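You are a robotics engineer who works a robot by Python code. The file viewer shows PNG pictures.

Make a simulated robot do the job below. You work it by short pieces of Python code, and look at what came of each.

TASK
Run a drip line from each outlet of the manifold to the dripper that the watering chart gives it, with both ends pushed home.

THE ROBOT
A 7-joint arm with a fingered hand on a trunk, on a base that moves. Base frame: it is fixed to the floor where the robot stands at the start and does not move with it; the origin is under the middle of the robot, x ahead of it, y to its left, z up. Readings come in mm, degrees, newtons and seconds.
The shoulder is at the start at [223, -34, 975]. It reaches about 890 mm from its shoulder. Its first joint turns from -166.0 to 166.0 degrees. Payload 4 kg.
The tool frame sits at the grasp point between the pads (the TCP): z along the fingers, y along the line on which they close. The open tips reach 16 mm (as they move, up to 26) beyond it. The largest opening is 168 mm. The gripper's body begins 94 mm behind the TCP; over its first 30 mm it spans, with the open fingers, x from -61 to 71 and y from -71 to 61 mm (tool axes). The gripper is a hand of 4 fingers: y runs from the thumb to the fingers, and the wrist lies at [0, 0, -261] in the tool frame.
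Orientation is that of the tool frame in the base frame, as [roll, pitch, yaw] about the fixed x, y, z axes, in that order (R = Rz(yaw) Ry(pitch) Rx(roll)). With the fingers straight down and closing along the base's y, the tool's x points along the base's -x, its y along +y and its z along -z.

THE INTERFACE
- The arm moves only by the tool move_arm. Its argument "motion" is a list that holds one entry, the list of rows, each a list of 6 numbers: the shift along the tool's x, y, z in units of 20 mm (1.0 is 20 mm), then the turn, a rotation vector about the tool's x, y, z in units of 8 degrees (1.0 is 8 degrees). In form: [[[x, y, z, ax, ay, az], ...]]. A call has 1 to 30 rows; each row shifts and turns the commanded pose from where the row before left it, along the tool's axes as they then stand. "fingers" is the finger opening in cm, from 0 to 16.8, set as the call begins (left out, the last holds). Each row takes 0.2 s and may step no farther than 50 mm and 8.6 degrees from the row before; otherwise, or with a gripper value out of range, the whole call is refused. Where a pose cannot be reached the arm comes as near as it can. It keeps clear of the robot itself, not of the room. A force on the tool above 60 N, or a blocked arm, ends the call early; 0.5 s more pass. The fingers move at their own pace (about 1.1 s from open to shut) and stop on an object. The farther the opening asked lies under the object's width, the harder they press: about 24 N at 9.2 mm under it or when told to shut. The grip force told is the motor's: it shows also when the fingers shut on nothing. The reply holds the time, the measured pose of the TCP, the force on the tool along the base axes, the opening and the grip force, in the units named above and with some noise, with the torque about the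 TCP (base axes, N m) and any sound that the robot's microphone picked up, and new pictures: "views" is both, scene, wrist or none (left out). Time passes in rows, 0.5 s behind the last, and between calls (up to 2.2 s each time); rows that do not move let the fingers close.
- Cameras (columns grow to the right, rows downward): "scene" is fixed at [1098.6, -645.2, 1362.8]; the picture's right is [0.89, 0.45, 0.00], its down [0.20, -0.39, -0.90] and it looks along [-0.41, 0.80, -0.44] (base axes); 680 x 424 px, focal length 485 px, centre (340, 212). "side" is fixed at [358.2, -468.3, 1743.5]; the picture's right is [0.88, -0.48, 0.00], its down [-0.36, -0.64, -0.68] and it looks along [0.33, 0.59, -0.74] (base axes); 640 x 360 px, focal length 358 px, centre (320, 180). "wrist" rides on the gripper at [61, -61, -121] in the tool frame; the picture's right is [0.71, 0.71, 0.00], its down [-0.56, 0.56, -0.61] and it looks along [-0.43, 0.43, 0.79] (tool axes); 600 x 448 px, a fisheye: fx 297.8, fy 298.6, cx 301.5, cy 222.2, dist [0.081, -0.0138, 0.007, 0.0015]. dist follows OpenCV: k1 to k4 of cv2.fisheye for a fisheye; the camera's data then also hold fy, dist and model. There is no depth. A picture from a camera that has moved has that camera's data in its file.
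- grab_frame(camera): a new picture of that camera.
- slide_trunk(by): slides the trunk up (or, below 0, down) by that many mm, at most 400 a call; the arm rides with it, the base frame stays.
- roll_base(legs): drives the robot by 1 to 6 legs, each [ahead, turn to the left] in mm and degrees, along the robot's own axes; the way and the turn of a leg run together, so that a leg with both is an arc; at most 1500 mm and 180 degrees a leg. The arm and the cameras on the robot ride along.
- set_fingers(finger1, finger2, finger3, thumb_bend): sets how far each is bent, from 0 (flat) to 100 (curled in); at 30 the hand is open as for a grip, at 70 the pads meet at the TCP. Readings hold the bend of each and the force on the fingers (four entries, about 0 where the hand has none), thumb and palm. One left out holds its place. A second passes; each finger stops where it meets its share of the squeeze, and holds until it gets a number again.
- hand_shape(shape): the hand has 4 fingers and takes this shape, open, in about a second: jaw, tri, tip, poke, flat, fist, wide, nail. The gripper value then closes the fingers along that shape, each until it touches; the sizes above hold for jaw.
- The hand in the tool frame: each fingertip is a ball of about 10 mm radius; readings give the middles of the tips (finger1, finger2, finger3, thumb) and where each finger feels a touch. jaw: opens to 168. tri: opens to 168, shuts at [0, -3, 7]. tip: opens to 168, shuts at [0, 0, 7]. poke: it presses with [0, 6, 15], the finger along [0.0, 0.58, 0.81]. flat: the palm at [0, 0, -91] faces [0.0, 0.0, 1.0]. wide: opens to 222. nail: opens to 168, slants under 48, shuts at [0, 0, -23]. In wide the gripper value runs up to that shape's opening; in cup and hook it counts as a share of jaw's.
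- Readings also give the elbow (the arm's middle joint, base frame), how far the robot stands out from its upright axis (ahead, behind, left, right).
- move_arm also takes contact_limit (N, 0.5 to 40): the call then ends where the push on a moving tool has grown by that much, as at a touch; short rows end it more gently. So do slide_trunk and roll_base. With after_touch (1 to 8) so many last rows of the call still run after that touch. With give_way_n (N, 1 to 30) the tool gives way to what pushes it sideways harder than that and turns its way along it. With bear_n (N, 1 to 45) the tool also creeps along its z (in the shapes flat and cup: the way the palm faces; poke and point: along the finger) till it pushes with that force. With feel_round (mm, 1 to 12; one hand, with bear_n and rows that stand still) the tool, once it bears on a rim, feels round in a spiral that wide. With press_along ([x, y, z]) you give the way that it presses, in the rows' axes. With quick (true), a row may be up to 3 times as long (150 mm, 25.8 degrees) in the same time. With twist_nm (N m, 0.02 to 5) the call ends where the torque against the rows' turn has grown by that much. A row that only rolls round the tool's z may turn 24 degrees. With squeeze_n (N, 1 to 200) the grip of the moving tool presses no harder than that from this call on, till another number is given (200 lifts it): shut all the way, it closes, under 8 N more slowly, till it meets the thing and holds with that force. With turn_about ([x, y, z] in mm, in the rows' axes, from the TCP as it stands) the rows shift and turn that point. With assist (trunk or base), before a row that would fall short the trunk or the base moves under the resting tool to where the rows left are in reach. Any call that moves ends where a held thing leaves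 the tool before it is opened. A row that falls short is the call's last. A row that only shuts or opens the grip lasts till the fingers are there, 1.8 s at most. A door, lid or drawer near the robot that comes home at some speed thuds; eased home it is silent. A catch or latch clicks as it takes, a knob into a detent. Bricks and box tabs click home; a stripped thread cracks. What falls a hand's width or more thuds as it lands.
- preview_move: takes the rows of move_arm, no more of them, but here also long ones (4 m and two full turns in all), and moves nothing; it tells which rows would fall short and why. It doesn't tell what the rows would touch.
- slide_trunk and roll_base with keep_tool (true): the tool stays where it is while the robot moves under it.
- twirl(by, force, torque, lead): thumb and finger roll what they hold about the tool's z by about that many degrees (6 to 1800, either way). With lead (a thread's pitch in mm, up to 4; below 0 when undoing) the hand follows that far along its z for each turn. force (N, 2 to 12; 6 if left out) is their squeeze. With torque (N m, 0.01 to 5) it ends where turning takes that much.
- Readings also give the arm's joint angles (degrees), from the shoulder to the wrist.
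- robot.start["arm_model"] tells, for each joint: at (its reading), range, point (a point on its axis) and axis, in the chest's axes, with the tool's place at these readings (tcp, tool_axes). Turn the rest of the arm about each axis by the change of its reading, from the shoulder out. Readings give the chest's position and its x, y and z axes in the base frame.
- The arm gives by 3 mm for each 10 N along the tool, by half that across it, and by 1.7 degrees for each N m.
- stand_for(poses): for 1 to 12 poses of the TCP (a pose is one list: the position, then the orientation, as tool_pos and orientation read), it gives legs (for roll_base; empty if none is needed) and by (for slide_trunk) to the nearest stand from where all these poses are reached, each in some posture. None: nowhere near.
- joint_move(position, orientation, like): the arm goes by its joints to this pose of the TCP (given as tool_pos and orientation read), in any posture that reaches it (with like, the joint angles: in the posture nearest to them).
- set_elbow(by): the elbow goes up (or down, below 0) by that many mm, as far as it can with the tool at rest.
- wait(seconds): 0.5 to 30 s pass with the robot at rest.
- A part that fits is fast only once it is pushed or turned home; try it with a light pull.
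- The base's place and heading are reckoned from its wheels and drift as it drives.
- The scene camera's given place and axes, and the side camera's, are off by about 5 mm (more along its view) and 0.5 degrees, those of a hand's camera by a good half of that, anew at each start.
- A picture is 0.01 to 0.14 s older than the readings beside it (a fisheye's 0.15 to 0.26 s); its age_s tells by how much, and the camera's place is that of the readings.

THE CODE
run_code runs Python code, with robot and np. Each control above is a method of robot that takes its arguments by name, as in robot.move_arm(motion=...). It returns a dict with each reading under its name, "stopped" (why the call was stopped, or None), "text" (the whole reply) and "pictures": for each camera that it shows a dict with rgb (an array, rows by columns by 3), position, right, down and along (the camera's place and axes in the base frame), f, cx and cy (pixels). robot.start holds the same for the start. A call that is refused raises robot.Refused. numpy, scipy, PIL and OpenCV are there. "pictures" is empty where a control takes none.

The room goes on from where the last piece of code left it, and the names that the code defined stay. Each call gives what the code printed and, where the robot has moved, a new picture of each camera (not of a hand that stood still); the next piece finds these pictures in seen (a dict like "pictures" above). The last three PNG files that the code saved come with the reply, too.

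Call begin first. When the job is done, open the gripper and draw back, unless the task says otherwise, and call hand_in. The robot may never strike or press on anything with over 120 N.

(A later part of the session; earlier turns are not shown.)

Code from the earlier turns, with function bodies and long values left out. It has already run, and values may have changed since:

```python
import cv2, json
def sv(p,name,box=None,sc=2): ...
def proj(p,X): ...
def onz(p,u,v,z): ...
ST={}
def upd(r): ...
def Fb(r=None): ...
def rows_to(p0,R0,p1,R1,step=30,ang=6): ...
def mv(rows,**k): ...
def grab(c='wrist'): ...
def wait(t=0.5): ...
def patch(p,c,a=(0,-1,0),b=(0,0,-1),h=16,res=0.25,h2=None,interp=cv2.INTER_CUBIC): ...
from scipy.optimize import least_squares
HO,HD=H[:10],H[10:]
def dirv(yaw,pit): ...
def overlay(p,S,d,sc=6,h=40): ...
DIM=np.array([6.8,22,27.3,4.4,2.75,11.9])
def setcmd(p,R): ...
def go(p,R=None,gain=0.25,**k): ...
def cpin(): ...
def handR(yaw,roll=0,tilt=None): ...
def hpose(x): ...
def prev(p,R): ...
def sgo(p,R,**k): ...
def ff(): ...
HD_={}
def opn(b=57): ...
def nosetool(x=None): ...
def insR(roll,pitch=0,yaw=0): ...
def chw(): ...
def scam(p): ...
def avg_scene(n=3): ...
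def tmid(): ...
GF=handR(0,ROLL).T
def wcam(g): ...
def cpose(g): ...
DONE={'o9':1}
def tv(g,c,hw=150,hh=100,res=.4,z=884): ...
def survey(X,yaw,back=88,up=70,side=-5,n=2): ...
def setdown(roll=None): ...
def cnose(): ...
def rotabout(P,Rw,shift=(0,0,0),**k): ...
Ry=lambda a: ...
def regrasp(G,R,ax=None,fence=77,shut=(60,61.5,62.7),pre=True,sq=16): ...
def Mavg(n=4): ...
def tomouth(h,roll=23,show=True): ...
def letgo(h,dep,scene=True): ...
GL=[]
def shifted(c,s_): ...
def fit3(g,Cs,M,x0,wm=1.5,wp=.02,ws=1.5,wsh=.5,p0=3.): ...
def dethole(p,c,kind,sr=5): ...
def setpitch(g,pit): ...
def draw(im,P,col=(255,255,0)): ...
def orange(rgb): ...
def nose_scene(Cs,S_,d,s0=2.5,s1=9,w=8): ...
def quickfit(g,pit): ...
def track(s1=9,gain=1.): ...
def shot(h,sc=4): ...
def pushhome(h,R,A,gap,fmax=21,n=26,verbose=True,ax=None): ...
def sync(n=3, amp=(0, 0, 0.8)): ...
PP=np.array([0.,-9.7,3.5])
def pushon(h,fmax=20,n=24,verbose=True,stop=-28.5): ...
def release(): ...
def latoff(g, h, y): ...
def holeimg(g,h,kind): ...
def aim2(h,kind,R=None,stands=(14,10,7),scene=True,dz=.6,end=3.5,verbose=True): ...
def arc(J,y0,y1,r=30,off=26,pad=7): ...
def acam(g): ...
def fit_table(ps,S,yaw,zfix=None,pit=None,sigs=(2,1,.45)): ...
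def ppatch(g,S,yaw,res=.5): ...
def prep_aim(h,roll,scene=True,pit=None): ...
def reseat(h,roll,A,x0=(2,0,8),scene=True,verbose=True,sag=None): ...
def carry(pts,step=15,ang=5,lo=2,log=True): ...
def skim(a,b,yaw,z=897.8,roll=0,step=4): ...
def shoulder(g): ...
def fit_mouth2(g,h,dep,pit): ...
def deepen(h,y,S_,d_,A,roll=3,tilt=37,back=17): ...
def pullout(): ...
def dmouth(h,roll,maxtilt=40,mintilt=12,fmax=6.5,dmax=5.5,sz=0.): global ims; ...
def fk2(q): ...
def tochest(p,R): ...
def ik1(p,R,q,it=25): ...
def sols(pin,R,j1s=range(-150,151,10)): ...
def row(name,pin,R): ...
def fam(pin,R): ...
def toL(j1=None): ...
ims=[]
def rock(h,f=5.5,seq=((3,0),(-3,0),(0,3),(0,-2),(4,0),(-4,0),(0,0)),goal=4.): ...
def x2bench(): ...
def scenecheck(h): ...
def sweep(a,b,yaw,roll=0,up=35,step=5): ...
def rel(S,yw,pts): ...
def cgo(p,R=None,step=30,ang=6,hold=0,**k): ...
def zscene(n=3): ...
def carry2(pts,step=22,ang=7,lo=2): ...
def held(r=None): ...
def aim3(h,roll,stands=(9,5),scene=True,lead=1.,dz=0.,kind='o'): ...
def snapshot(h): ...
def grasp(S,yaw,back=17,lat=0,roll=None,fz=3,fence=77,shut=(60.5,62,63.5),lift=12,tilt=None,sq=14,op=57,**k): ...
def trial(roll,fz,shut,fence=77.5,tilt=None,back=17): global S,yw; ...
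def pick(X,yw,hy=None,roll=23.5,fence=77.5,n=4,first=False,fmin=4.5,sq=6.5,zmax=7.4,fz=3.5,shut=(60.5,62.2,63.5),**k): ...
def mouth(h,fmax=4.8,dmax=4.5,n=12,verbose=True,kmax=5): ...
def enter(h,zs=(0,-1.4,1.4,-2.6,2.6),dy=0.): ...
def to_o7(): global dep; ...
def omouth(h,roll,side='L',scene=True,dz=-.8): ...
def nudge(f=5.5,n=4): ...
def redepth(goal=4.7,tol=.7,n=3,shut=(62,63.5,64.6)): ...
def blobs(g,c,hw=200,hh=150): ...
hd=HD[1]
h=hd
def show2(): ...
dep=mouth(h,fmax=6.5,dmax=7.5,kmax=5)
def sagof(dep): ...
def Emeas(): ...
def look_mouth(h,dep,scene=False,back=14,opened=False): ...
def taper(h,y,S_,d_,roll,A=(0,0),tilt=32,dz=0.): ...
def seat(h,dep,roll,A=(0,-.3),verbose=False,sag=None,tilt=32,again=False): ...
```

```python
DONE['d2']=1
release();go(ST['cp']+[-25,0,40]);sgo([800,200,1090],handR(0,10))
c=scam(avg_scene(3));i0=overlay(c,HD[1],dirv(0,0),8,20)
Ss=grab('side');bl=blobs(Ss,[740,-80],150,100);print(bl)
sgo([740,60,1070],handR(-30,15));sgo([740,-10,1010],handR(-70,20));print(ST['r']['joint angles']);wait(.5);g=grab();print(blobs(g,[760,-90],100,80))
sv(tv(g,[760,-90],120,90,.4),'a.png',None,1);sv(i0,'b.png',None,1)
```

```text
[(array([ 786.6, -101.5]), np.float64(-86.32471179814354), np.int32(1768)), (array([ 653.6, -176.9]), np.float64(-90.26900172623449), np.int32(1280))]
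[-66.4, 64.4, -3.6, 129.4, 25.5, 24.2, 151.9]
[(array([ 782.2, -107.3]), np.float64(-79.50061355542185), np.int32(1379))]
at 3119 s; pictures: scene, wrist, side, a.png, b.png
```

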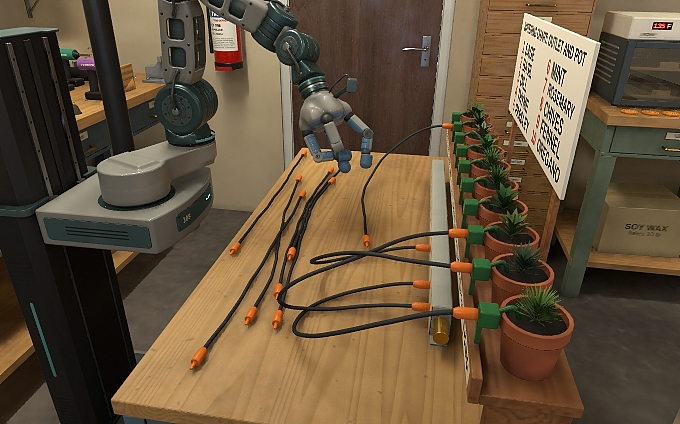

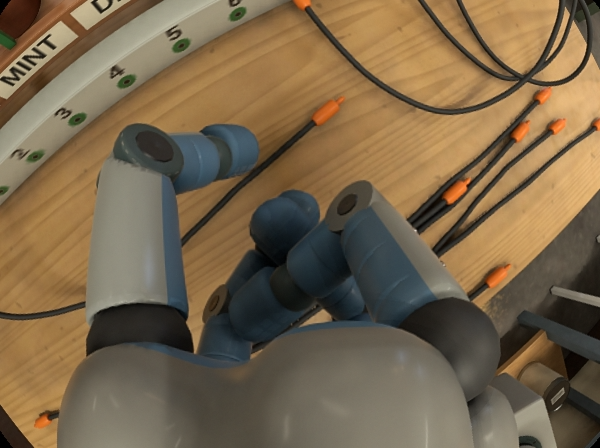

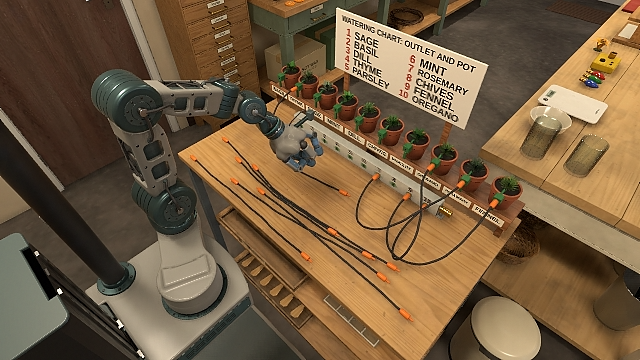

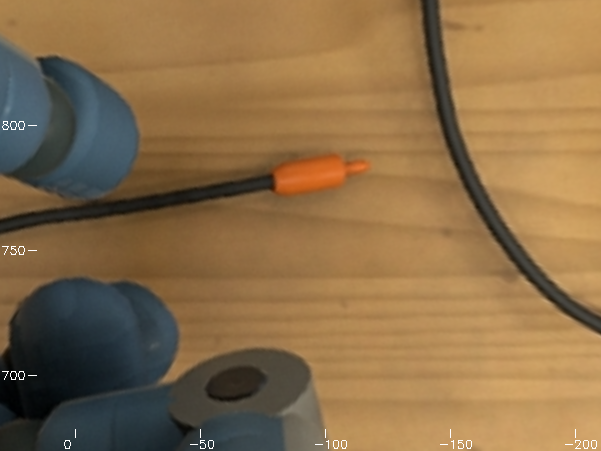

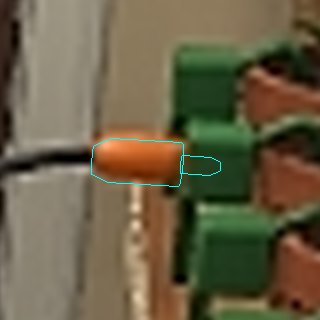

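```python
h=HO[3]
S,yw,hy=survey([782,-107],-80,up=60);P=ST['P'].copy()
ok=pick(S,yw,hy-1,n=4,zmax=7.0,sq=7);print(ok,ST['r']['time'])
if ok:
    carry2([([792,-75,902],-62,22),([808,-35,906],-38,20),([830,12,906],-15,19),([856,h[1],904],1,18)]);print(ff(),tmid())
    dep=omouth(h,18,side='R',scene=True,dz=-1.);sv(snapshot(h),'a.png',None,1)
else: sv(P,'a.png',None,1)
```

```text
survey [ 781.9 -103.8  886.3] -80.4 0.1 cable {33: np.float64(0.2), 43: np.float64(0.0), 53: np.float64(0.2), 63: np.float64(0.2), 73: np.float64(0.0)} hand yaw -80.4
down 3.0 (4.1, 0.0) [889.8 895.3] shut 3.5 (5.0, 7.2) [890.4 891. ] up (5.4, 4.2) [77.0, 62.0]
   hold [ -1.2  -5.9  -3.1   0.1 -19.1   6.8] (5.4, 4.2)
down 2.6 (3.2, 0.0) [889.8 895.6] shut 3.0 (6.3, 7.3) [890.  890.8] up (6.7, 5.9) [77.0, 63.0]
   hold [  0.   -6.8   0.1   0.3 -19.3   6.8] (6.8, 5.9)
True 3149.9
(6.9, 5.9) [  0.3 -12.1   4.5]
   aim 9 m 0.93 hole-nose [9.6 0.9] E [-1.  -0.8 -2.6] scene -2.0 x [ 2.2 13.  -1.4 -0.   0.  17.3] (6.8, 5.8)
   aim 5 m 0.89 hole-nose [4.7 1.3] E [-0.8 -1.5 -2.2] scene 0.7 x [ 2.2 13.3 -1.1 -0.4  0.  17.6] (6.9, 5.9)
   probe z -1.0 dep -0.2 slip 1.1 [-4.3 -0.7  0.1] (6.8, 6.0)
   probe z -2.3 dep 0.0 slip 1.1 [-4.1 -0.5 -0.1] (7.0, 5.5)
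   probe z 0.3999999999999999 dep -0.7 slip 1.7 [-4.2 -0.9  0.5] (6.8, 5.3)
STOPPED stopped in row 5: the held thing left the tool; the commanded pose is now the measured one
Traceback (most recent call last):
  File "code219", line 6, in <module>
    dep=omouth(h,18,side='R',scene=True,dz=-1.);sv(snapshot(h),'a.png',None,1)
  File "code209", line 3, in omouth
    if enter(h,zs=dz+np.array([0,-1.3,1.4,-2.4,2.7]),dy=0 if side=='L' else .6): return mouth(h)
       ~~~~~^^^^^^^^^^^^^^^^^^^^^^^^^^^^^^^^^^^^^^^^^^^^^^^^^^^^^^^^^^^^^^^^^^^
  File "code205", line 5, in enter
    rows=rows_to(ST['cp'],ST['cR'],p,ST['cR'],5)+rows_to(p,ST['cR'],p+[3.9,0,0],ST['cR'],2)+[[0.]*6]*2;r=mv(rows);setcmd(p+[3.9,0,0],ST['cR']);held(r);F=Fb()
                                                                                                                                               ~~~~^^^
  File "code190", line 12, in held
    if min(ff())<1.5 or (r is not None and r['stopped']): raise Exception('lost the plug '+str(ff()))
                                                          ^^^^^^^^^^^^^^^^^^^^^^^^^^^^^^^^^^^^^^^^^^^
Exception: lost the plug (0.1, 0.0)
at 3161 s; pictures: scene, wrist, side
```

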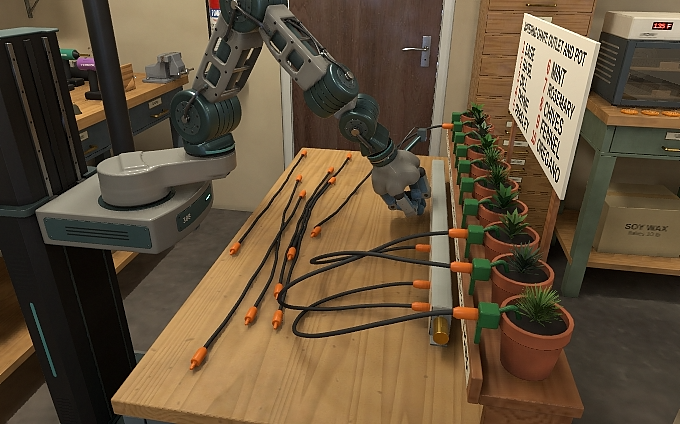

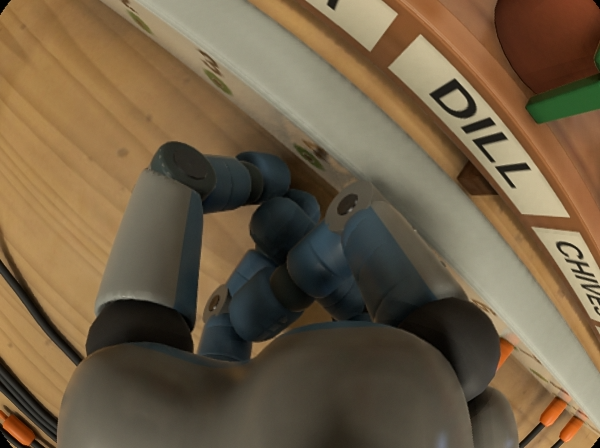

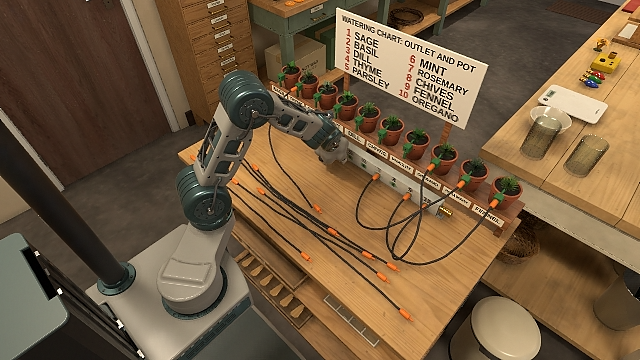

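```python
def handerr(g,i0,skip=()):
    # true hand position minus the reading, from the holes that the wrist picture shows
    cam=wcam(g);obs=[]
    for i in range(max(0,i0-2),min(10,i0+4)):
        if 'o%d'%(i+1) in DONE or i in skip: continue
        m,uv,X=dethole(cam,HO[i],'o',sr=7)
        if m>.78: obs.append((i,uv,m))
    if len(obs)<2: return None,obs
    def f(t):
        c=dict(cam);c['position']=cam['position']+t;return np.r_[np.concatenate([proj(c,HO[i])-uv for i,uv,m in obs]),t*.1]
    o=least_squares(f,np.zeros(3));return o.x,[(i,m) for i,uv,m in obs]+[round(float(np.abs(o.fun[:-3]).max()),2)]
opn(57);setc=ST['cp'].copy();print('cp err',ST['p']-ST['cp'])
for d_ in ([-6,0,0],[-3,0,1],[-3,1,0],[-3,0,-1],[-3,0,2]):
    cgo(ST['cp']+d_,hold=2);g=grab();t,ob=handerr(g,3);print('read-cp',g['tp']-ST['cp'],'vision-cp',None if t is None else g['tp']+t-ST['cp'],ob)
go(ST['cp']+[-20,0,50]);sgo([780,120,1040],handR(0,15))
Cs=avg_scene(4)
for nm,hh in (('o7',HO[6]),('o9',HO[8]),('o10',HO[9]),('d2',HD[1]),('d8',HD[7]),('d9',HD[8]),('d10',HD[9])):
    print(nm,[round(float(nose_scene(Cs,hh,dirv(0,0),s0=a,s1=b,w=13)),1) for a,b in((-20,-14),(-12,-5))])
```

```text
cp err [-0.8  0.1 -2.8]
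read-cp [-0.2 -1.3 -1.7] vision-cp [-0.4 -0.6 -0.7] [(2, 0.93), (3, 0.94), 0.16]
read-cp [-0.2 -1.1 -2.2] vision-cp [-0.1 -1.5 -0.7] [(2, 0.93), (3, 0.94), (5, 0.91), 0.55]
read-cp [ 0.4 -2.2 -2.3] vision-cp [ 0.4 -1.9 -1.1] [(2, 0.94), (3, 0.94), (5, 0.92), 0.26]
read-cp [-0.7 -1.6 -1.3] vision-cp [ 0.4 -1.4 -1.1] [(2, 0.93), (3, 0.93), (4, 0.91), (5, 0.9), 0.37]
read-cp [ 0.2 -1.4 -3.6] vision-cp [ 0.5 -1.7 -0.9] [(2, 0.94), (3, 0.94), (4, 0.91), (5, 0.91), 0.69]
o7 [1.6, 2.0]
o9 [1.6, 1.9]
o10 [1.1, 2.1]
d2 [0.3, 0.8]
d8 [0.3, 0.5]
d9 [1.5, 1.6]
d10 [0.2, 0.8]
at 3169 s; pictures: scene, wrist, side
```

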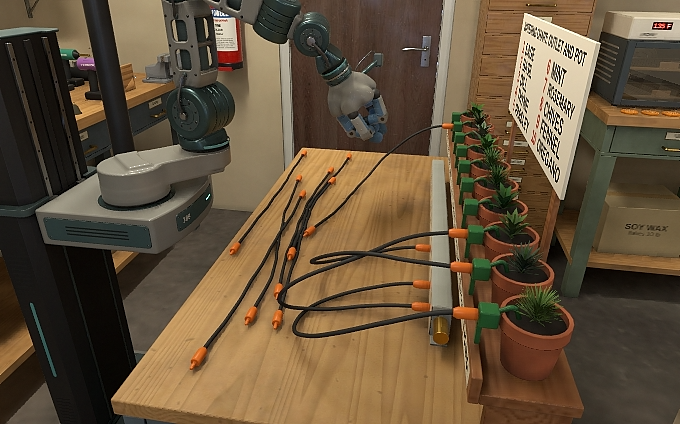

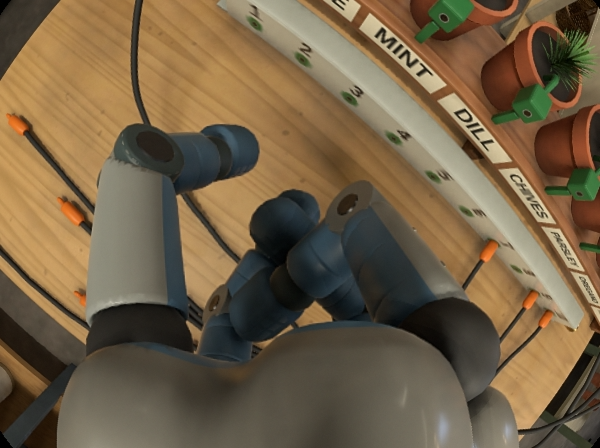

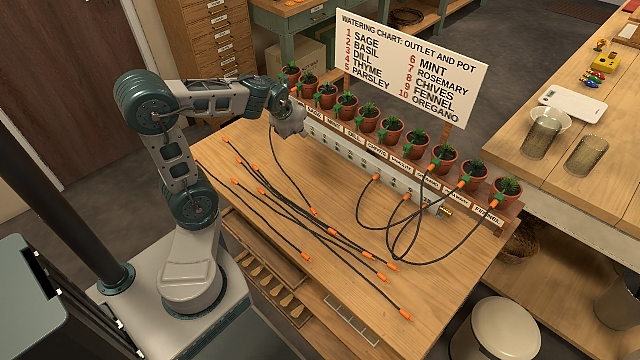

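```python
sgo([720,40,1010],handR(-40,15));sgo([690,10,985],handR(-55,15));print(ST['r']['joint angles']);wait(.5);g=grab();print(blobs(g,[670,-50],100,80))
sv(tv(g,[680,-40],130,90,.4),'a.png',None,1)
```

```text
[-70.6, 73.9, -11.1, 140.2, 16.1, 20.2, 137.1]
[]
at 3173 s; pictures: scene, wrist, side, a.png
```

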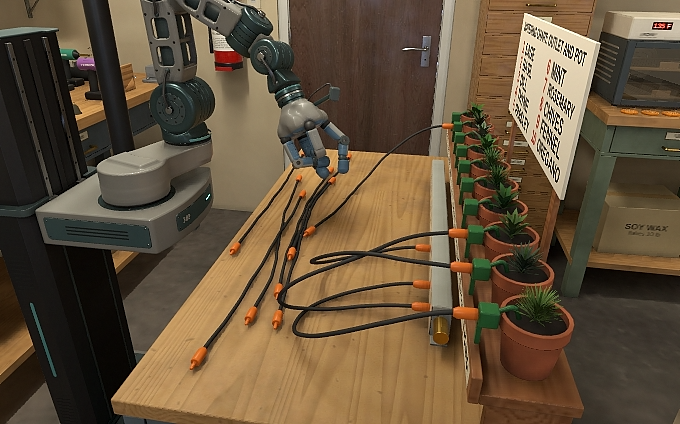

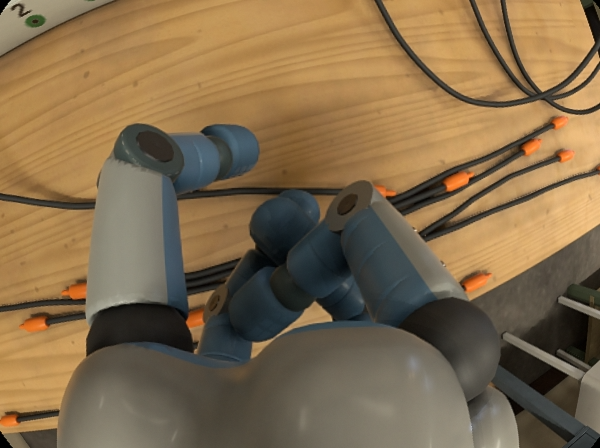

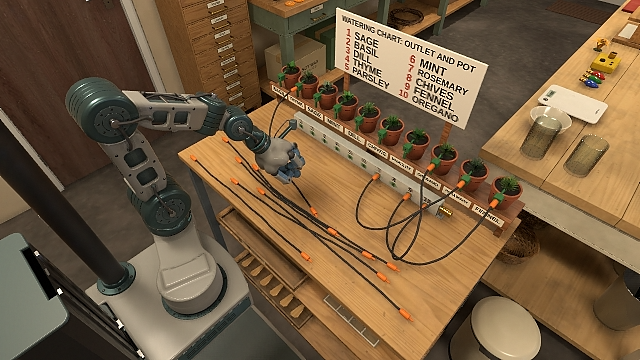

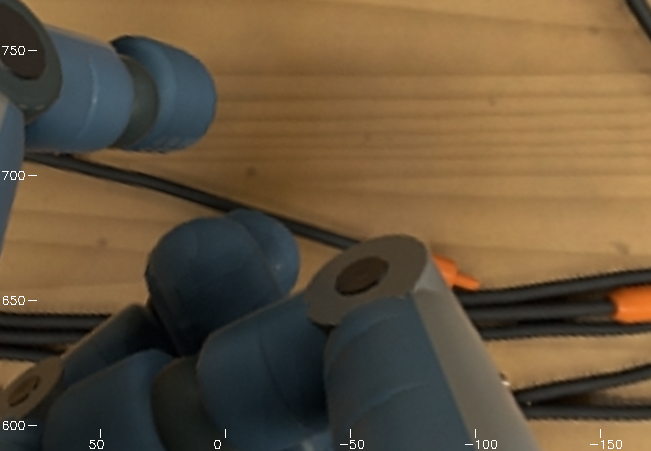

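```python
sweep([663,-15],[[662,-50],[664,-70],[700,-74],[745,-76]],-55)
sgo([735,-10,975],handR(-65,18));wait(.5);g=grab();print(blobs(g,[740,-80],100,80))
sv(tv(g,[730,-70],130,90,.4),'a.png',None,1)
```

```text
thumb z 893.2 893.6
[(array([ 733.7, -103.2]), np.float64(-81.85616591503205), np.int32(1384))]
at 3188 s; pictures: scene, wrist, side, a.png
```

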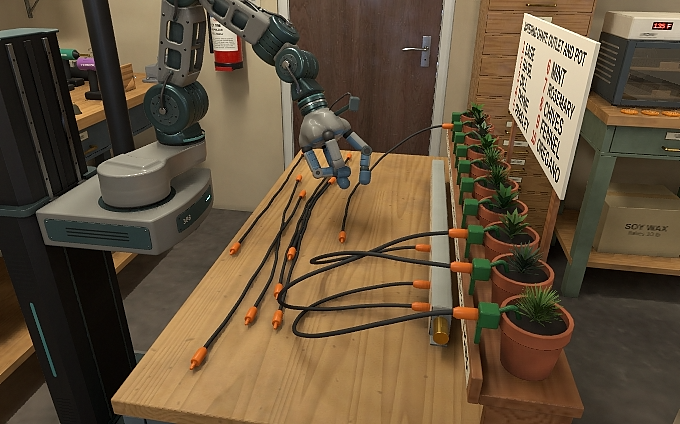

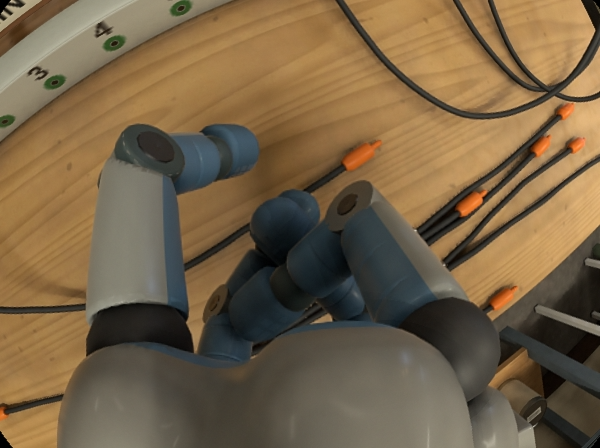

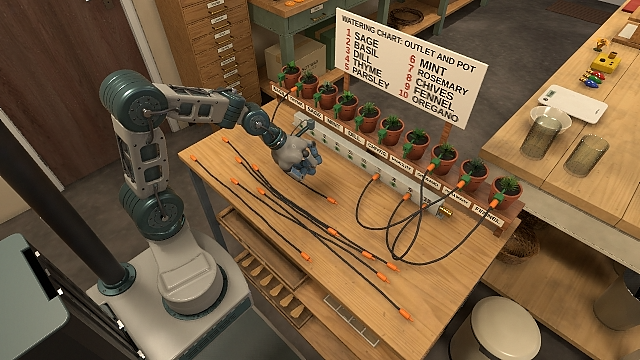

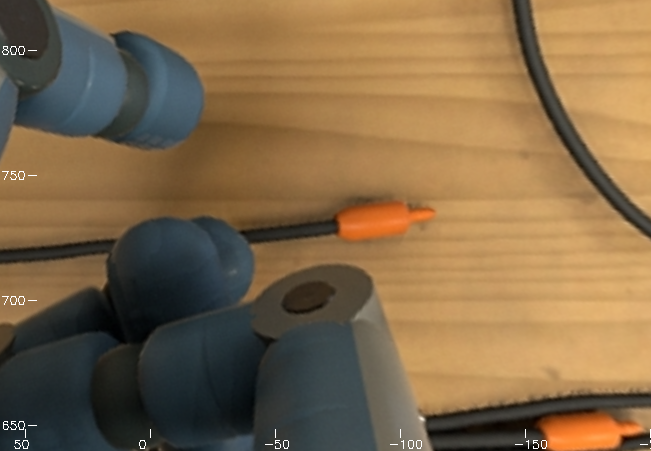

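```python
def aim3(h,roll,stands=(9,5),scene=0.,lead=1.,dz=0.,kind='o'):
    M=tmid();M0=GL[-1][3];Ms=[(M0[:3]+M0[3:])/2]*2*(M0 is not None)+[M]*(M is not None);HD_['M']=np.mean(Ms,0);q=GF.T@HD_['M'];i0=int(np.argmin(np.abs(np.array(HO)[:,1]-h[1])))
    HD_['x']=np.array([q[0],12.3,np.clip(q[2]-1.5,-.2,1.3),-2,0,17.]);quickfit(grab(),0);R=insR(roll,pitch=0,yaw=lead);Es=[];Ev=[];Ey=[];E=np.zeros(3);ST['ims']=[]
    for a in stands:
        held(cgo(h+[-a,0,dz]-E-R@nosetool()[0],R,step=10,ang=5,hold=1));g=grab();Cs=grab('scene');quickfit(g,0)
        nt=nosetool()[0];c=ST['cp']+ST['cR']@nt;p_,R_=cpose(g);rn=g['tp']+g['tR']@nt;Es+=[rn-c,p_+R_@nt-c];E=np.mean(Es,0)+[0,0,.8]
        t,ob=handerr(g,i0)
        if t is not None and ob[-1]<1: Ev.append(rn+t-c)
        if Ev: E=.75*np.mean(Ev,0)+.25*E
        cam=wcam(g);m,uv,X=dethole(cam,h,kind,sr=7);Hi=onz(cam,uv[0],uv[1],h[2]+(rn-c)[2]-E[2])
        if m>.5: Ey.append(h[1]-(Hi-rn)[1]-c[1])
        if Ey: E[1]=np.average(Ey,weights=np.arange(1,len(Ey)+1))
        S_,d=hpose(HD_['x']);z=nose_scene(Cs,ST['cp']+ST['cR']@S_+E,ST['cR']@d,s0=2.5,s1=9 if a>6 else 7.5);HD_['x'][2]+=np.clip(z,-2.5,2.5)*scene
        print('   aim',a,'m',m,'hole-nose',(Hi-rn)[:2],'read',np.mean(Es,0),'vis',Ev[-1] if Ev else None,'E',E,'scene',round(z,1),'x',HD_['x'],ff())
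        ST['tr']=(g,Cs,ST['cp']+E,ST['cR']);ST['ims'].append(shot(h))
    ST['E']=E
def enter(h,zs=(0,-1.4,1.4,-2.6,2.6),dy=0.):
    for k,z in enumerate(zs):
        if k: quickfit(grab(),HD_['x'][4])
        e=h+[-1.2,dy,z]-cnose();p=ST['cp']+e
        rows=rows_to(ST['cp'],ST['cR'],p,ST['cR'],5)+rows_to(p,ST['cR'],p+[2.6,0,0],ST['cR'],2)+[[0.]*6]*2;r=mv(rows);setcmd(p+[2.6,0,0],ST['cR']);held(r);F=Fb();F1=F
        if -F[0]<1.9: held(cgo(ST['cp']+[1.4,0,0],hold=2));F=Fb()
        g=grab();slip=HD_['x'][5]-shoulder(g);dep=cnose()[0]-h[0]+F[0]*.4-slip
        print('   probe z',z,'dep',round(dep,1),'slip',round(slip,1),F1,F,ff())
        if -F[0]<2.9 and dep>1.3:
            cgo(ST['cp']+np.r_[0,np.clip(F[1:]*.9,-1,1)*(np.abs(F[1:])>.4)]);return True
        ST['tr']=(g,grab('scene'),ST['cp']+ST['E'],ST['cR']);ST['ims'].append(shot(h))
        held(cgo(ST['cp']+[-4.5,0,0]))
    return False
def omouth(h,roll,side='L',scene=0.,dz=.1,n=3):
    try:
        aim3(h,roll,lead=0 if side=='L' else 1.,dz=dz,scene=scene)
        dep=mouth(h,fmax=5.2,dmax=5.5,kmax=6) if enter(h,zs=(dz+np.array([0,-1.5,1.5,-2.8,2.8]))[:n],dy=0 if side=='L' else .2) else None
        ST['ims'].append(snapshot(h));return dep
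    finally: sv(np.hstack(ST['ims'][-4:]),'a.png',None,1)
S,yw,hy=survey([734,-103],-82,up=60);P=ST['P'].copy()
ok=pick(S,yw,hy-1,n=4,zmax=7.2,sq=7,fmin=4.2);print(ok,ST['r']['time'])
if ok:
    carry2([([752,-72,902],-62,22),([785,-32,906],-38,20),([825,15,906],-15,19),([856,h[1],904],1,18)]);print(ff(),tmid())
    dep=omouth(h,18,side='R')
else: sv(P,'a.png',None,1)
```

```text
survey [725.8 -99.1 886.3] -84.0 0.12 cable {33: np.float64(0.0), 43: np.float64(0.8), 53: np.float64(1.0), 63: np.float64(1.5), 73: np.float64(2.2)} hand yaw -84.0
down 3.8 (4.1, 0.0) [890.5 895.8] shut 3.4 (5.0, 6.7) [891.3 891. ] up (5.8, 5.2) [77.0, 63.0]
   hold [  1.1  -6.    3.   -0.3 -18.9   7.9] (5.9, 5.2)
down 3.3 (4.2, 0.0) [889.6 894.9] shut 4.0 (4.4, 7.1) [889.5 891.3] up (4.7, 3.7) [77.0, 63.0]
   hold [  1.1  -6.4  -0.1   0.  -19.    8.3] (4.9, 3.9)
down 2.5 (3.1, 0.1) [889.8 896.2] shut 2.8 (5.7, 6.8) [890.1 890.4] up (6.7, 5.7) [77.0, 63.0]
   hold [  1.4  -6.8  -0.1  -0.1 -19.2   6.8] (6.8, 5.7)
True 3236.2
(6.6, 5.6) [  0.4 -12.4   4.5]
   aim 9 m 0.92 hole-nose [8.  1.5] read [ 0.8 -0.7  0.8] vis [ 1.2 -1.4  0.7] E [ 1.1 -1.5  0.9] scene -2.0 x [ 2.3 12.7  0.8  0.1  0.  17.4] (6.4, 5.6)
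   aim 5 m 0.91 hole-nose [ 6.3 -0.4] read [ 0.9 -1.2  0.8] vis [-0.1 -1.1  1.3] E [ 0.7 -1.2  1.1] scene -1.4 x [ 2.3 12.7  0.8  0.1  0.  17.4] (6.6, 5.5)
   probe z 0.1 dep -0.3 slip 0.2 [-3.6 -0.6 -0.1] [-3.6 -0.6 -0.1] (7.2, 5.8)
   probe z -1.4 dep -0.4 slip 0.1 [-4.3 -0.2  0.3] [-4.3 -0.2  0.3] (6.9, 5.8)
STOPPED stopped in row 5: the held thing left the tool; the commanded pose is now the measured one
Traceback (most recent call last):
  File "code223", line 40, in <module>
    dep=omouth(h,18,side='R')
  File "code223", line 33, in omouth
    dep=mouth(h,fmax=5.2,dmax=5.5,kmax=6) if enter(h,zs=(dz+np.array([0,-1.5,1.5,-2.8,2.8]))[:n],dy=0 if side=='L' else .2) else None
                                             ~~~~~^^^^^^^^^^^^^^^^^^^^^^^^^^^^^^^^^^^^^^^^^^^^^^^^^^^^^^^^^^^^^^^^^^^^^^^^^
  File "code223", line 21, in enter
    rows=rows_to(ST['cp'],ST['cR'],p,ST['cR'],5)+rows_to(p,ST['cR'],p+[2.6,0,0],ST['cR'],2)+[[0.]*6]*2;r=mv(rows);setcmd(p+[2.6,0,0],ST['cR']);held(r);F=Fb();F1=F
                                                                                                                                               ~~~~^^^
  File "code190", line 12, in held
    if min(ff())<1.5 or (r is not None and r['stopped']): raise Exception('lost the plug '+str(ff()))
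                                                          ^^^^^^^^^^^^^^^^^^^^^^^^^^^^^^^^^^^^^^^^^^^
Exception: lost the plug (0.1, 0.0)
at 3246 s; pictures: scene, wrist, side, a.png
```

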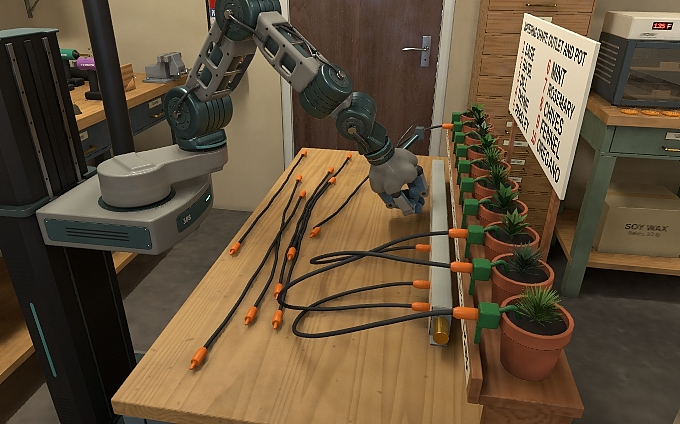

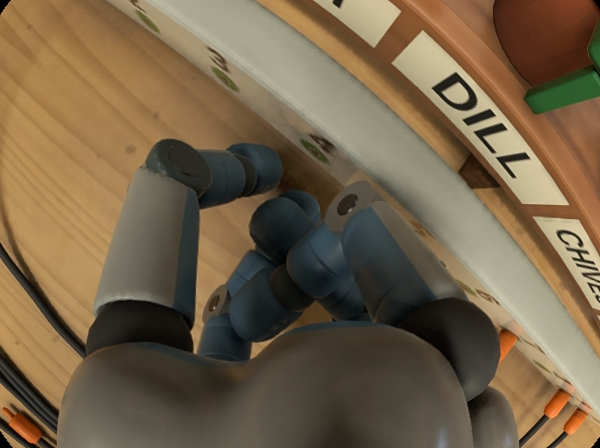

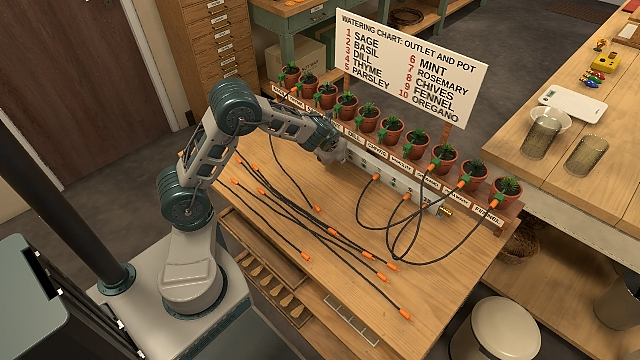

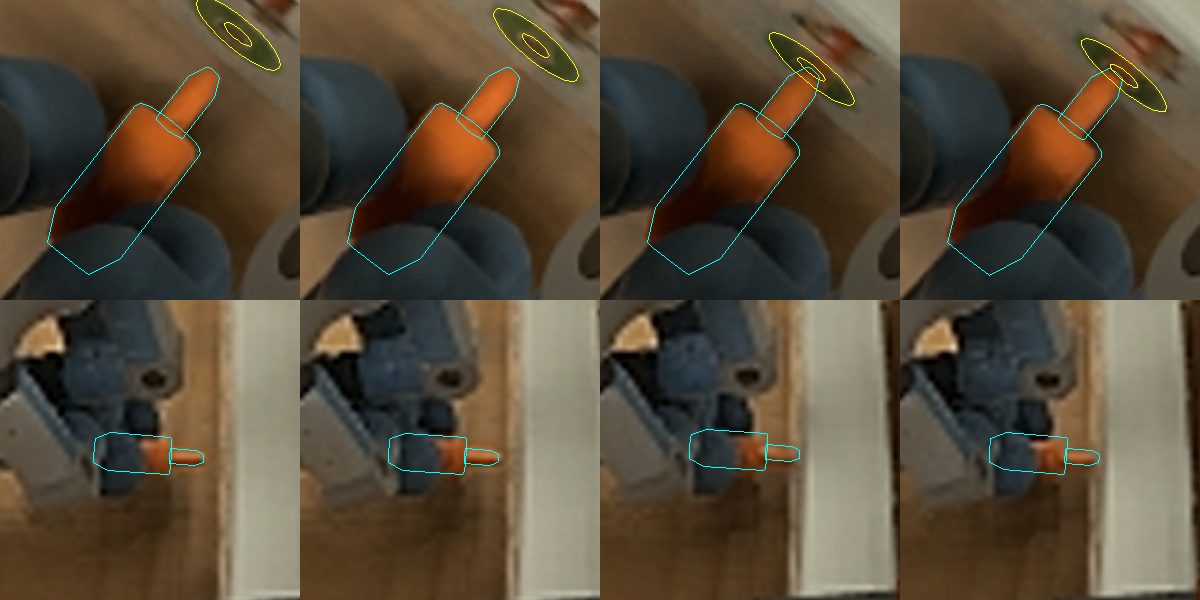

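```python
opn(57);go(ST['cp']+[-25,0,30])
ims_=[]
for p,yw_,ro,tl in (([800,45,930],0,18,45),([830,45,925],0,18,35)):
    sgo(p,handR(yw_,ro,tl));wait(.5);g=grab();cam=wcam(g);print(cam['position']-HO[3],handerr(g,3))
    row=[]
    for i in (1,2,3,4,5):
        im=patch(cam,HO[i],h=14,res=.125).copy();n=im.shape[0]//2;cv2.circle(im,(n,n),24,(255,255,0),1);row.append(im)
    ims_.append(np.hstack(row))
sv(np.vstack(ims_),'a.png',None,1)
```

```text
[-145.5   -2.6  167.5] (array([ 0.2, -0.7, -0.3]), [(2, 0.96), (3, 0.96), (4, 0.97), (5, 0.97), 0.11])
[-91.7  -4.9 165.9] (array([ 0.3, -0.3,  1.1]), [(2, 0.96), (3, 0.96), (4, 0.96), (5, 0.95), 0.27])
at 3254 s; pictures: scene, wrist, side, a.png
```

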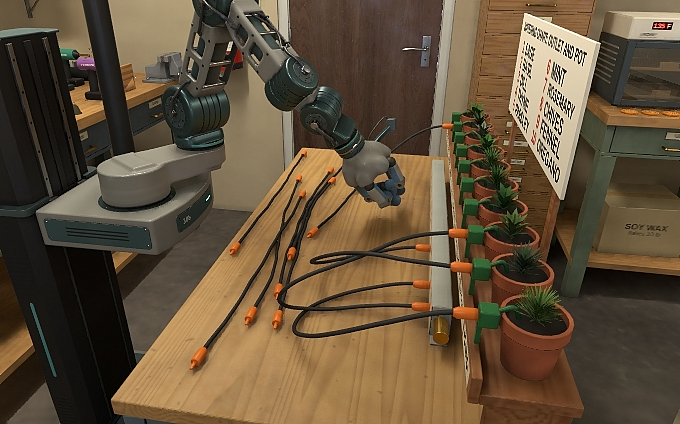

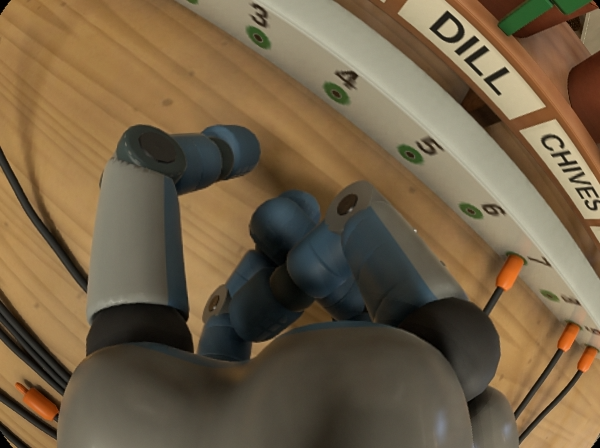

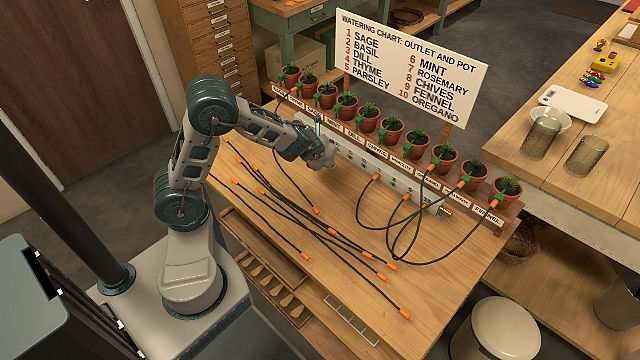

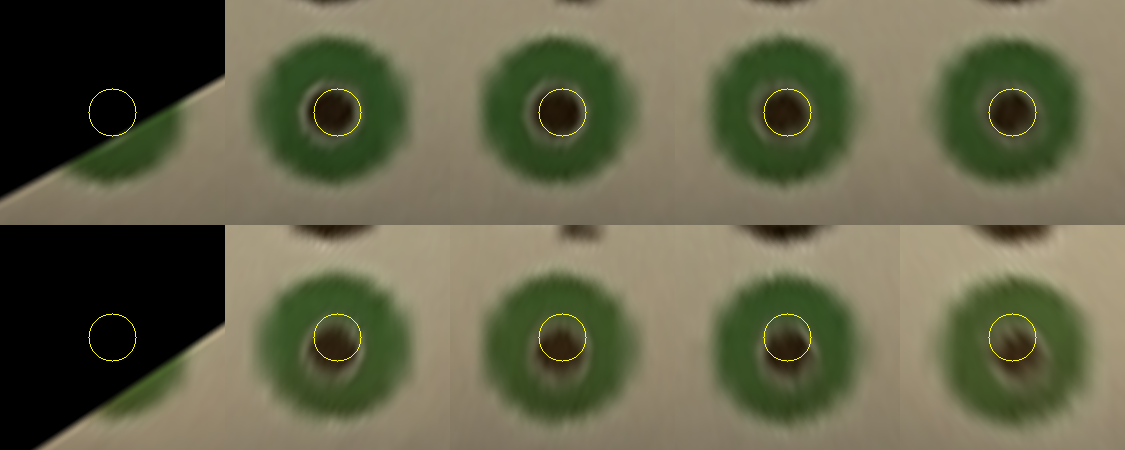

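```python
def aim3(h,roll,stands=(9,5),scene=1.,lead=1.,dz=0.,kind='o'):
    M=tmid();M0=GL[-1][3];Ms=[(M0[:3]+M0[3:])/2]*2*(M0 is not None)+[M]*(M is not None);HD_['M']=np.mean(Ms,0);q=GF.T@HD_['M'];i0=int(np.argmin(np.abs(np.array(HO)[:,1]-h[1])))
    HD_['x']=np.array([q[0],12.3,np.clip(q[2]-1.5,.2,1.),-2,0,17.]);quickfit(grab(),0);R=insR(roll,pitch=0,yaw=lead);Es=[];Ev=[];Ey=[];E=np.zeros(3);ST['ims']=[]
    for a in stands:
        held(cgo(h+[-a,0,dz]-E-R@nosetool()[0],R,step=10,ang=5,hold=1));g=grab();Cs=avg_scene(2);quickfit(g,HD_['x'][4])
        nt=nosetool()[0];c=ST['cp']+ST['cR']@nt;p_,R_=cpose(g);rn=g['tp']+g['tR']@nt;Es+=[rn-c,p_+R_@nt-c];E=np.mean(Es,0)+[0,0,.5]
        t,ob=handerr(g,i0)
        if t is not None and ob[-1]<1: Ev.append(rn+t-c)
        if Ev: E=.7*np.mean(Ev,0)+.3*E
        cam=wcam(g);m,uv,X=dethole(cam,h,kind,sr=7);Hi=onz(cam,uv[0],uv[1],h[2]+(rn-c)[2]-E[2])
        if m>.5: Ey.append(h[1]-(Hi-rn)[1]-c[1])
        if Ey: E[1]=np.average(Ey,weights=np.arange(1,len(Ey)+1))
        S_,d=hpose(HD_['x']);z=nose_scene(Cs,ST['cp']+ST['cR']@S_+E,ST['cR']@d,s0=2.5,s1=9 if a>6 else 7.5);HD_['x'][4]+=np.degrees(np.clip(z,-3,3)/22)*scene*(1 if a==stands[0] else .7)
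        print('   aim',a,'m',m,'hole-nose',(Hi-rn)[:2],'read',np.mean(Es,0),'vis',Ev[-1] if Ev else None,'E',E,'scene',round(z,1),'x',HD_['x'],ff())
        ST['tr']=(g,Cs,ST['cp']+E,ST['cR']);ST['ims'].append(shot(h))
    ST['E']=E
def omouth(h,roll,side='L',scene=1.,dz=.2,n=3,zs=(0,1.5,-1.5,2.8,-2.8)):
    try:
        aim3(h,roll,lead=0 if side=='L' else 1.,dz=dz,scene=scene)
        dep=mouth(h,fmax=5.2,dmax=5.5,kmax=6) if enter(h,zs=(dz+np.array(zs))[:n],dy=0) else None
        ST['ims'].append(snapshot(h));return dep
    finally: sv(np.hstack(ST['ims'][-4:]),'a.png',None,1)
sgo([760,30,1000],handR(-30,15));sgo([665,15,980],handR(-60,18));wait(.5);g=grab();bl=blobs(g,[680,-80],100,80);print(bl)
sv(tv(g,[690,-60],130,90,.4),'a.png',None,1)
```

```text
[(array([666.7, -95.2]), np.float64(-105.40690709460463), np.int32(1357)), (array([ 649.7, -180.3]), np.float64(-84.73442510108667), np.int32(1158))]
at 3258 s; pictures: scene, wrist, side, a.png
```

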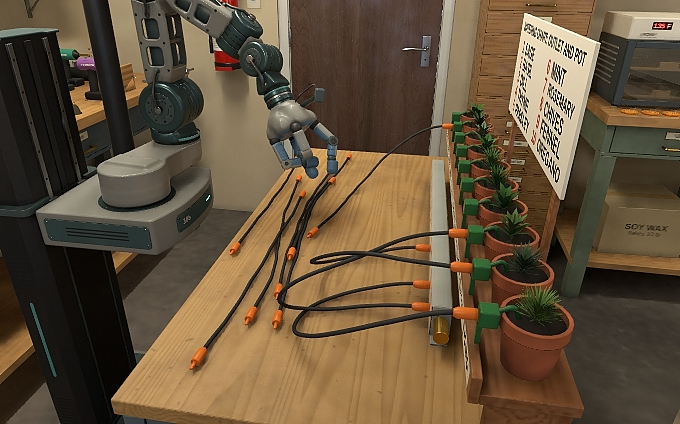

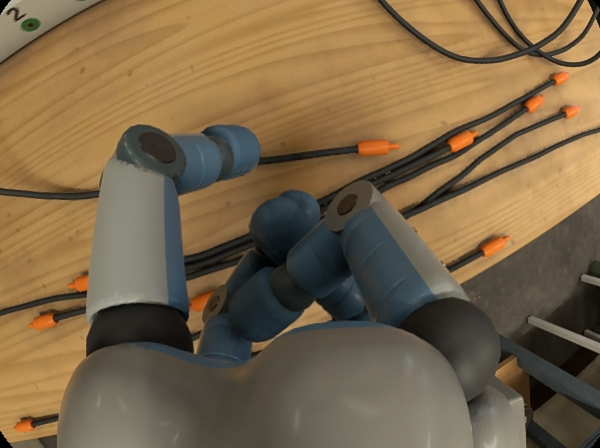

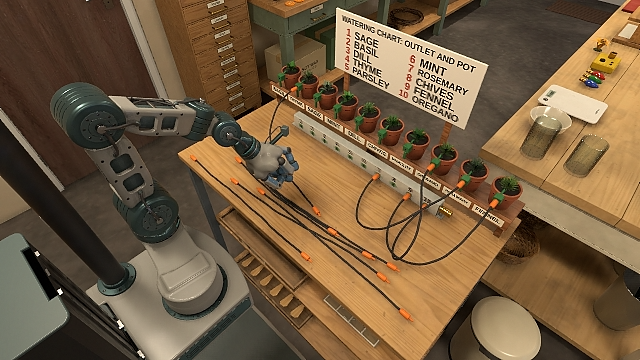

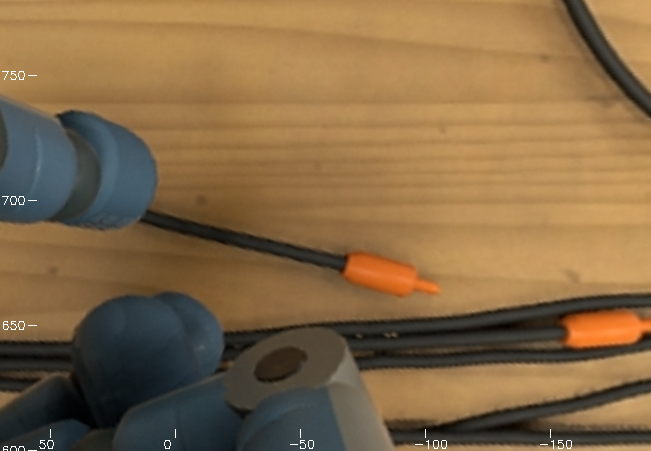

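```python
sweep([664,-30],[[663,-55],[665,-73],[700,-77],[755,-78]],-55)
sgo([735,-10,975],handR(-65,18));wait(.5);g=grab();bl=blobs(g,[745,-90],100,80);print(bl)
X,yaw,_=min(bl,key=lambda b:np.linalg.norm(b[0]-[745,-100]))
S,yw,hy=survey(X,yaw,up=60);P=ST['P'].copy()
ok=False
if abs(yw+80)<18:
    ok=pick(S,yw,hy-1,n=4,zmax=7.2,sq=7,fmin=4.2);print(ok,ST['r']['time'])
if ok:
    carry2([([757,-72,902],-62,22),([787,-32,906],-38,20),([825,15,906],-15,19),([856,h[1],904],1,18)]);print(ff(),tmid())
    dep=omouth(h,18,side='R',n=2)
else: sv(P,'a.png',None,1)
```

```text
thumb z 892.9 891.9
off [ 2.5  2.4  2.1  0.3 -0.   0.1] [-75.4, 77.7, 3.7, 126.7, 20.3, 19.3, 146.7]
[(array([ 767.9, -100.1]), np.float64(-68.68666165670211), np.int32(1373))]
survey [766.  -97.2 886.3] -69.4 0.12 cable {33: np.float64(0.2), 43: np.float64(0.2), 53: np.float64(0.2), 63: np.float64(0.5), 73: np.float64(1.0)} hand yaw -69.4
down 2.9 (3.7, 0.0) [890.2 895.5] shut 4.9 (3.9, 7.5) [890.6 891.5] up (5.5, 4.4) [77.0, 63.0]
   hold [ -0.2  -5.8  -0.8  -0.1 -19.2   7.2] (5.5, 4.4)
down 2.9 (3.4, 0.1) [889.9 895.9] shut 3.2 (4.6, 5.6) [891.1 890.9] up (5.0, 4.2) [77.0, 63.0]
   hold [  0.5  -6.4  -0.2  -0.1 -19.1   8. ] (5.0, 4.2)
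down 4.2 (5.2, 0.2) [890.1 894.6] shut 4.1 (6.0, 7.0) [891.4 891.7] up (5.8, 4.7) [77.0, 62.0]
   hold [  0.1  -7.1  -1.7   0.5 -18.9   7. ] (6.0, 4.7)
True 3320.6
STOPPED stopped in row 11: the held thing left the tool; the commanded pose is now the measured one
Traceback (most recent call last):
  File "code226", line 9, in <module>
    carry2([([757,-72,902],-62,22),([787,-32,906],-38,20),([825,15,906],-15,19),([856,h[1],904],1,18)]);print(ff(),tmid())
    ~~~~~~^^^^^^^^^^^^^^^^^^^^^^^^^^^^^^^^^^^^^^^^^^^^^^^^^^^^^^^^^^^^^^^^^^^^^^^^^^^^^^^^^^^^^^^^^^^^^
  File "code190", line 9, in carry2
    if r['stopped'] or min(ff())<lo: setcmd(ST['p'],ST['R']);raise Exception('stop in carry '+str(ff()))
                                                             ^^^^^^^^^^^^^^^^^^^^^^^^^^^^^^^^^^^^^^^^^^^
Exception: stop in carry (0.1, 0.0)
at 3323 s; pictures: scene, wrist, side
```

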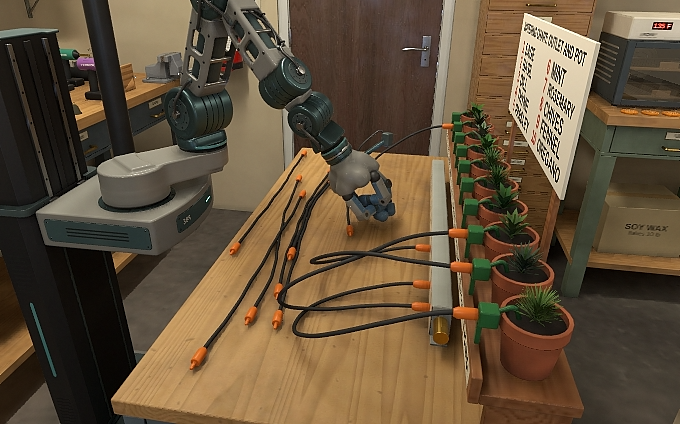

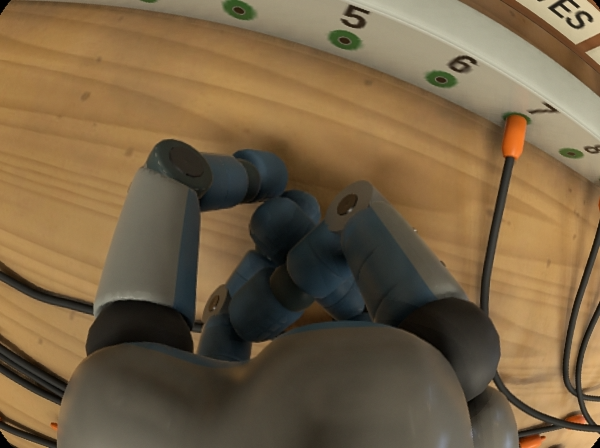

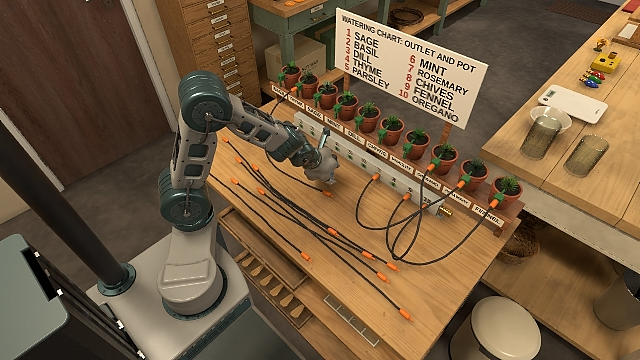

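```python
opn(57);go(ST['cp']+[0,0,50]);sgo([735,20,975],handR(-60,18));wait(.5);g=grab();bl=blobs(g,[745,-70],100,80);print(bl)
X,yaw,_=min(bl,key=lambda b:np.linalg.norm(b[0]-[745,-80]))
S,yw,hy=survey(X,yaw,up=60);P=ST['P'].copy()
ok=False
def slowcarry(pts,step=11,ang=3.2):
    for q in pts:
        carry2([q],step=step,ang=ang);print('   c',q[1],ff(),ST['r']['touch'][2:])
if abs(yw+80)<18:
    ok=pick(S,yw,hy-1,n=5,zmax=6.9,sq=8,fmin=5.,roll=24);print(ok,ST['r']['time'])
if ok:
    c=cpin();slowcarry([([c[0]+18,c[1]+22,896],-58,23),([798,-10,897],-34,22),([832,25,899],-13,21),([856,h[1],903],1,20)])
    i0=grab()['rgb'];dep=omouth(h,20,side='R',n=2);sv(i0,'b.png',None,1)
else: sv(P,'a.png',None,1)
```

```text
[(array([745. , -72.2]), np.float64(-77.22147292861239), np.int32(1353))]
survey [744.2 -70.1 886.3] -77.6 0.12 cable {33: np.float64(0.2), 43: np.float64(0.2), 53: np.float64(0.2), 63: np.float64(0.2), 73: np.float64(0.2)} hand yaw -77.6
down 3.2 (3.1, 0.0) [891.2 897. ] shut 3.2 (3.8, 4.4) [889.9 890.3] up (6.6, 5.7) [77.0, 62.0]
   hold [  1.5  -7.3   0.    0.3 -18.6   7.3] (6.7, 5.6)
down 2.9 (4.0, 0.0) [891.1 895.6] shut 4.5 (4.7, 9.2) [889.9 890.3] up (4.7, 3.8) [77.0, 64.0]
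   hold [  1.   -5.3  -0.3   0.1 -18.    7.8] (4.8, 4.0)
down 2.7 (4.2, 0.0) [890.7 895.4] shut 4.2 (5.6, 8.1) [891.1 891.2] up (7.7, 5.8) [77.0, 63.0]
   hold [  0.1  -5.7  -2.    0.2 -19.2   6.9] (7.6, 5.9)
True 3377.3
   c -58 (7.7, 5.9) [[-0.1, -5.5, -0.9], [-0.5, -19.0, 7.2]]
   c -34 (7.7, 5.8) [[0.0, -5.2, -0.6], [0.1, -19.3, 7.1]]
   c -13 (7.6, 5.9) [[1.0, -5.3, -0.5], [-0.1, -18.8, 6.8]]
   c 1 (7.6, 5.9) [[1.1, -5.4, -0.9], [-0.6, -18.4, 6.9]]
   aim 9 m -1 hole-nose [10.5  1.8] read [ 0.5 -1.   1.9] vis None E [ 0.5 -1.   2.4] scene -1.3 x [ 1.5 12.5  1.  -0.6 -3.3 17.6] (7.6, 6.0)
   aim 5 m 0.88 hole-nose [5.1 0.7] read [ 0.3 -1.1  1.6] vis [ 0.3 -1.8  2. ] E [ 0.3 -1.8  2. ] scene -0.5 x [ 1.5 12.7  1.  -0.7 -4.2 17.8] (7.6, 5.9)
   probe z 0.2 dep 1.8 slip 0.2 [-0.3 -0.3 -0.4] [-2.1 -1.  -0.3] (8.7, 6.2)
  mouth 2.4/2.7/+0.4/-0.5(+0.0) 4.0/2.3/-0.3/+0.1(+0.0) 4.4/4.1/+0.5/-0.2(+0.0) 4.5/3.6/+0.1/-0.8(+0.8) 5.3/3.5/+0.2/+0.1(-0.6) 5.8/3.1/+0.9/-0.9(+1.5) | lat [-0.9  0.5] slip 0.6 F [-5.   0.8  0. ] (7.5, 6.7)
at 3393 s; pictures: scene, wrist, side, a.png, b.png
```

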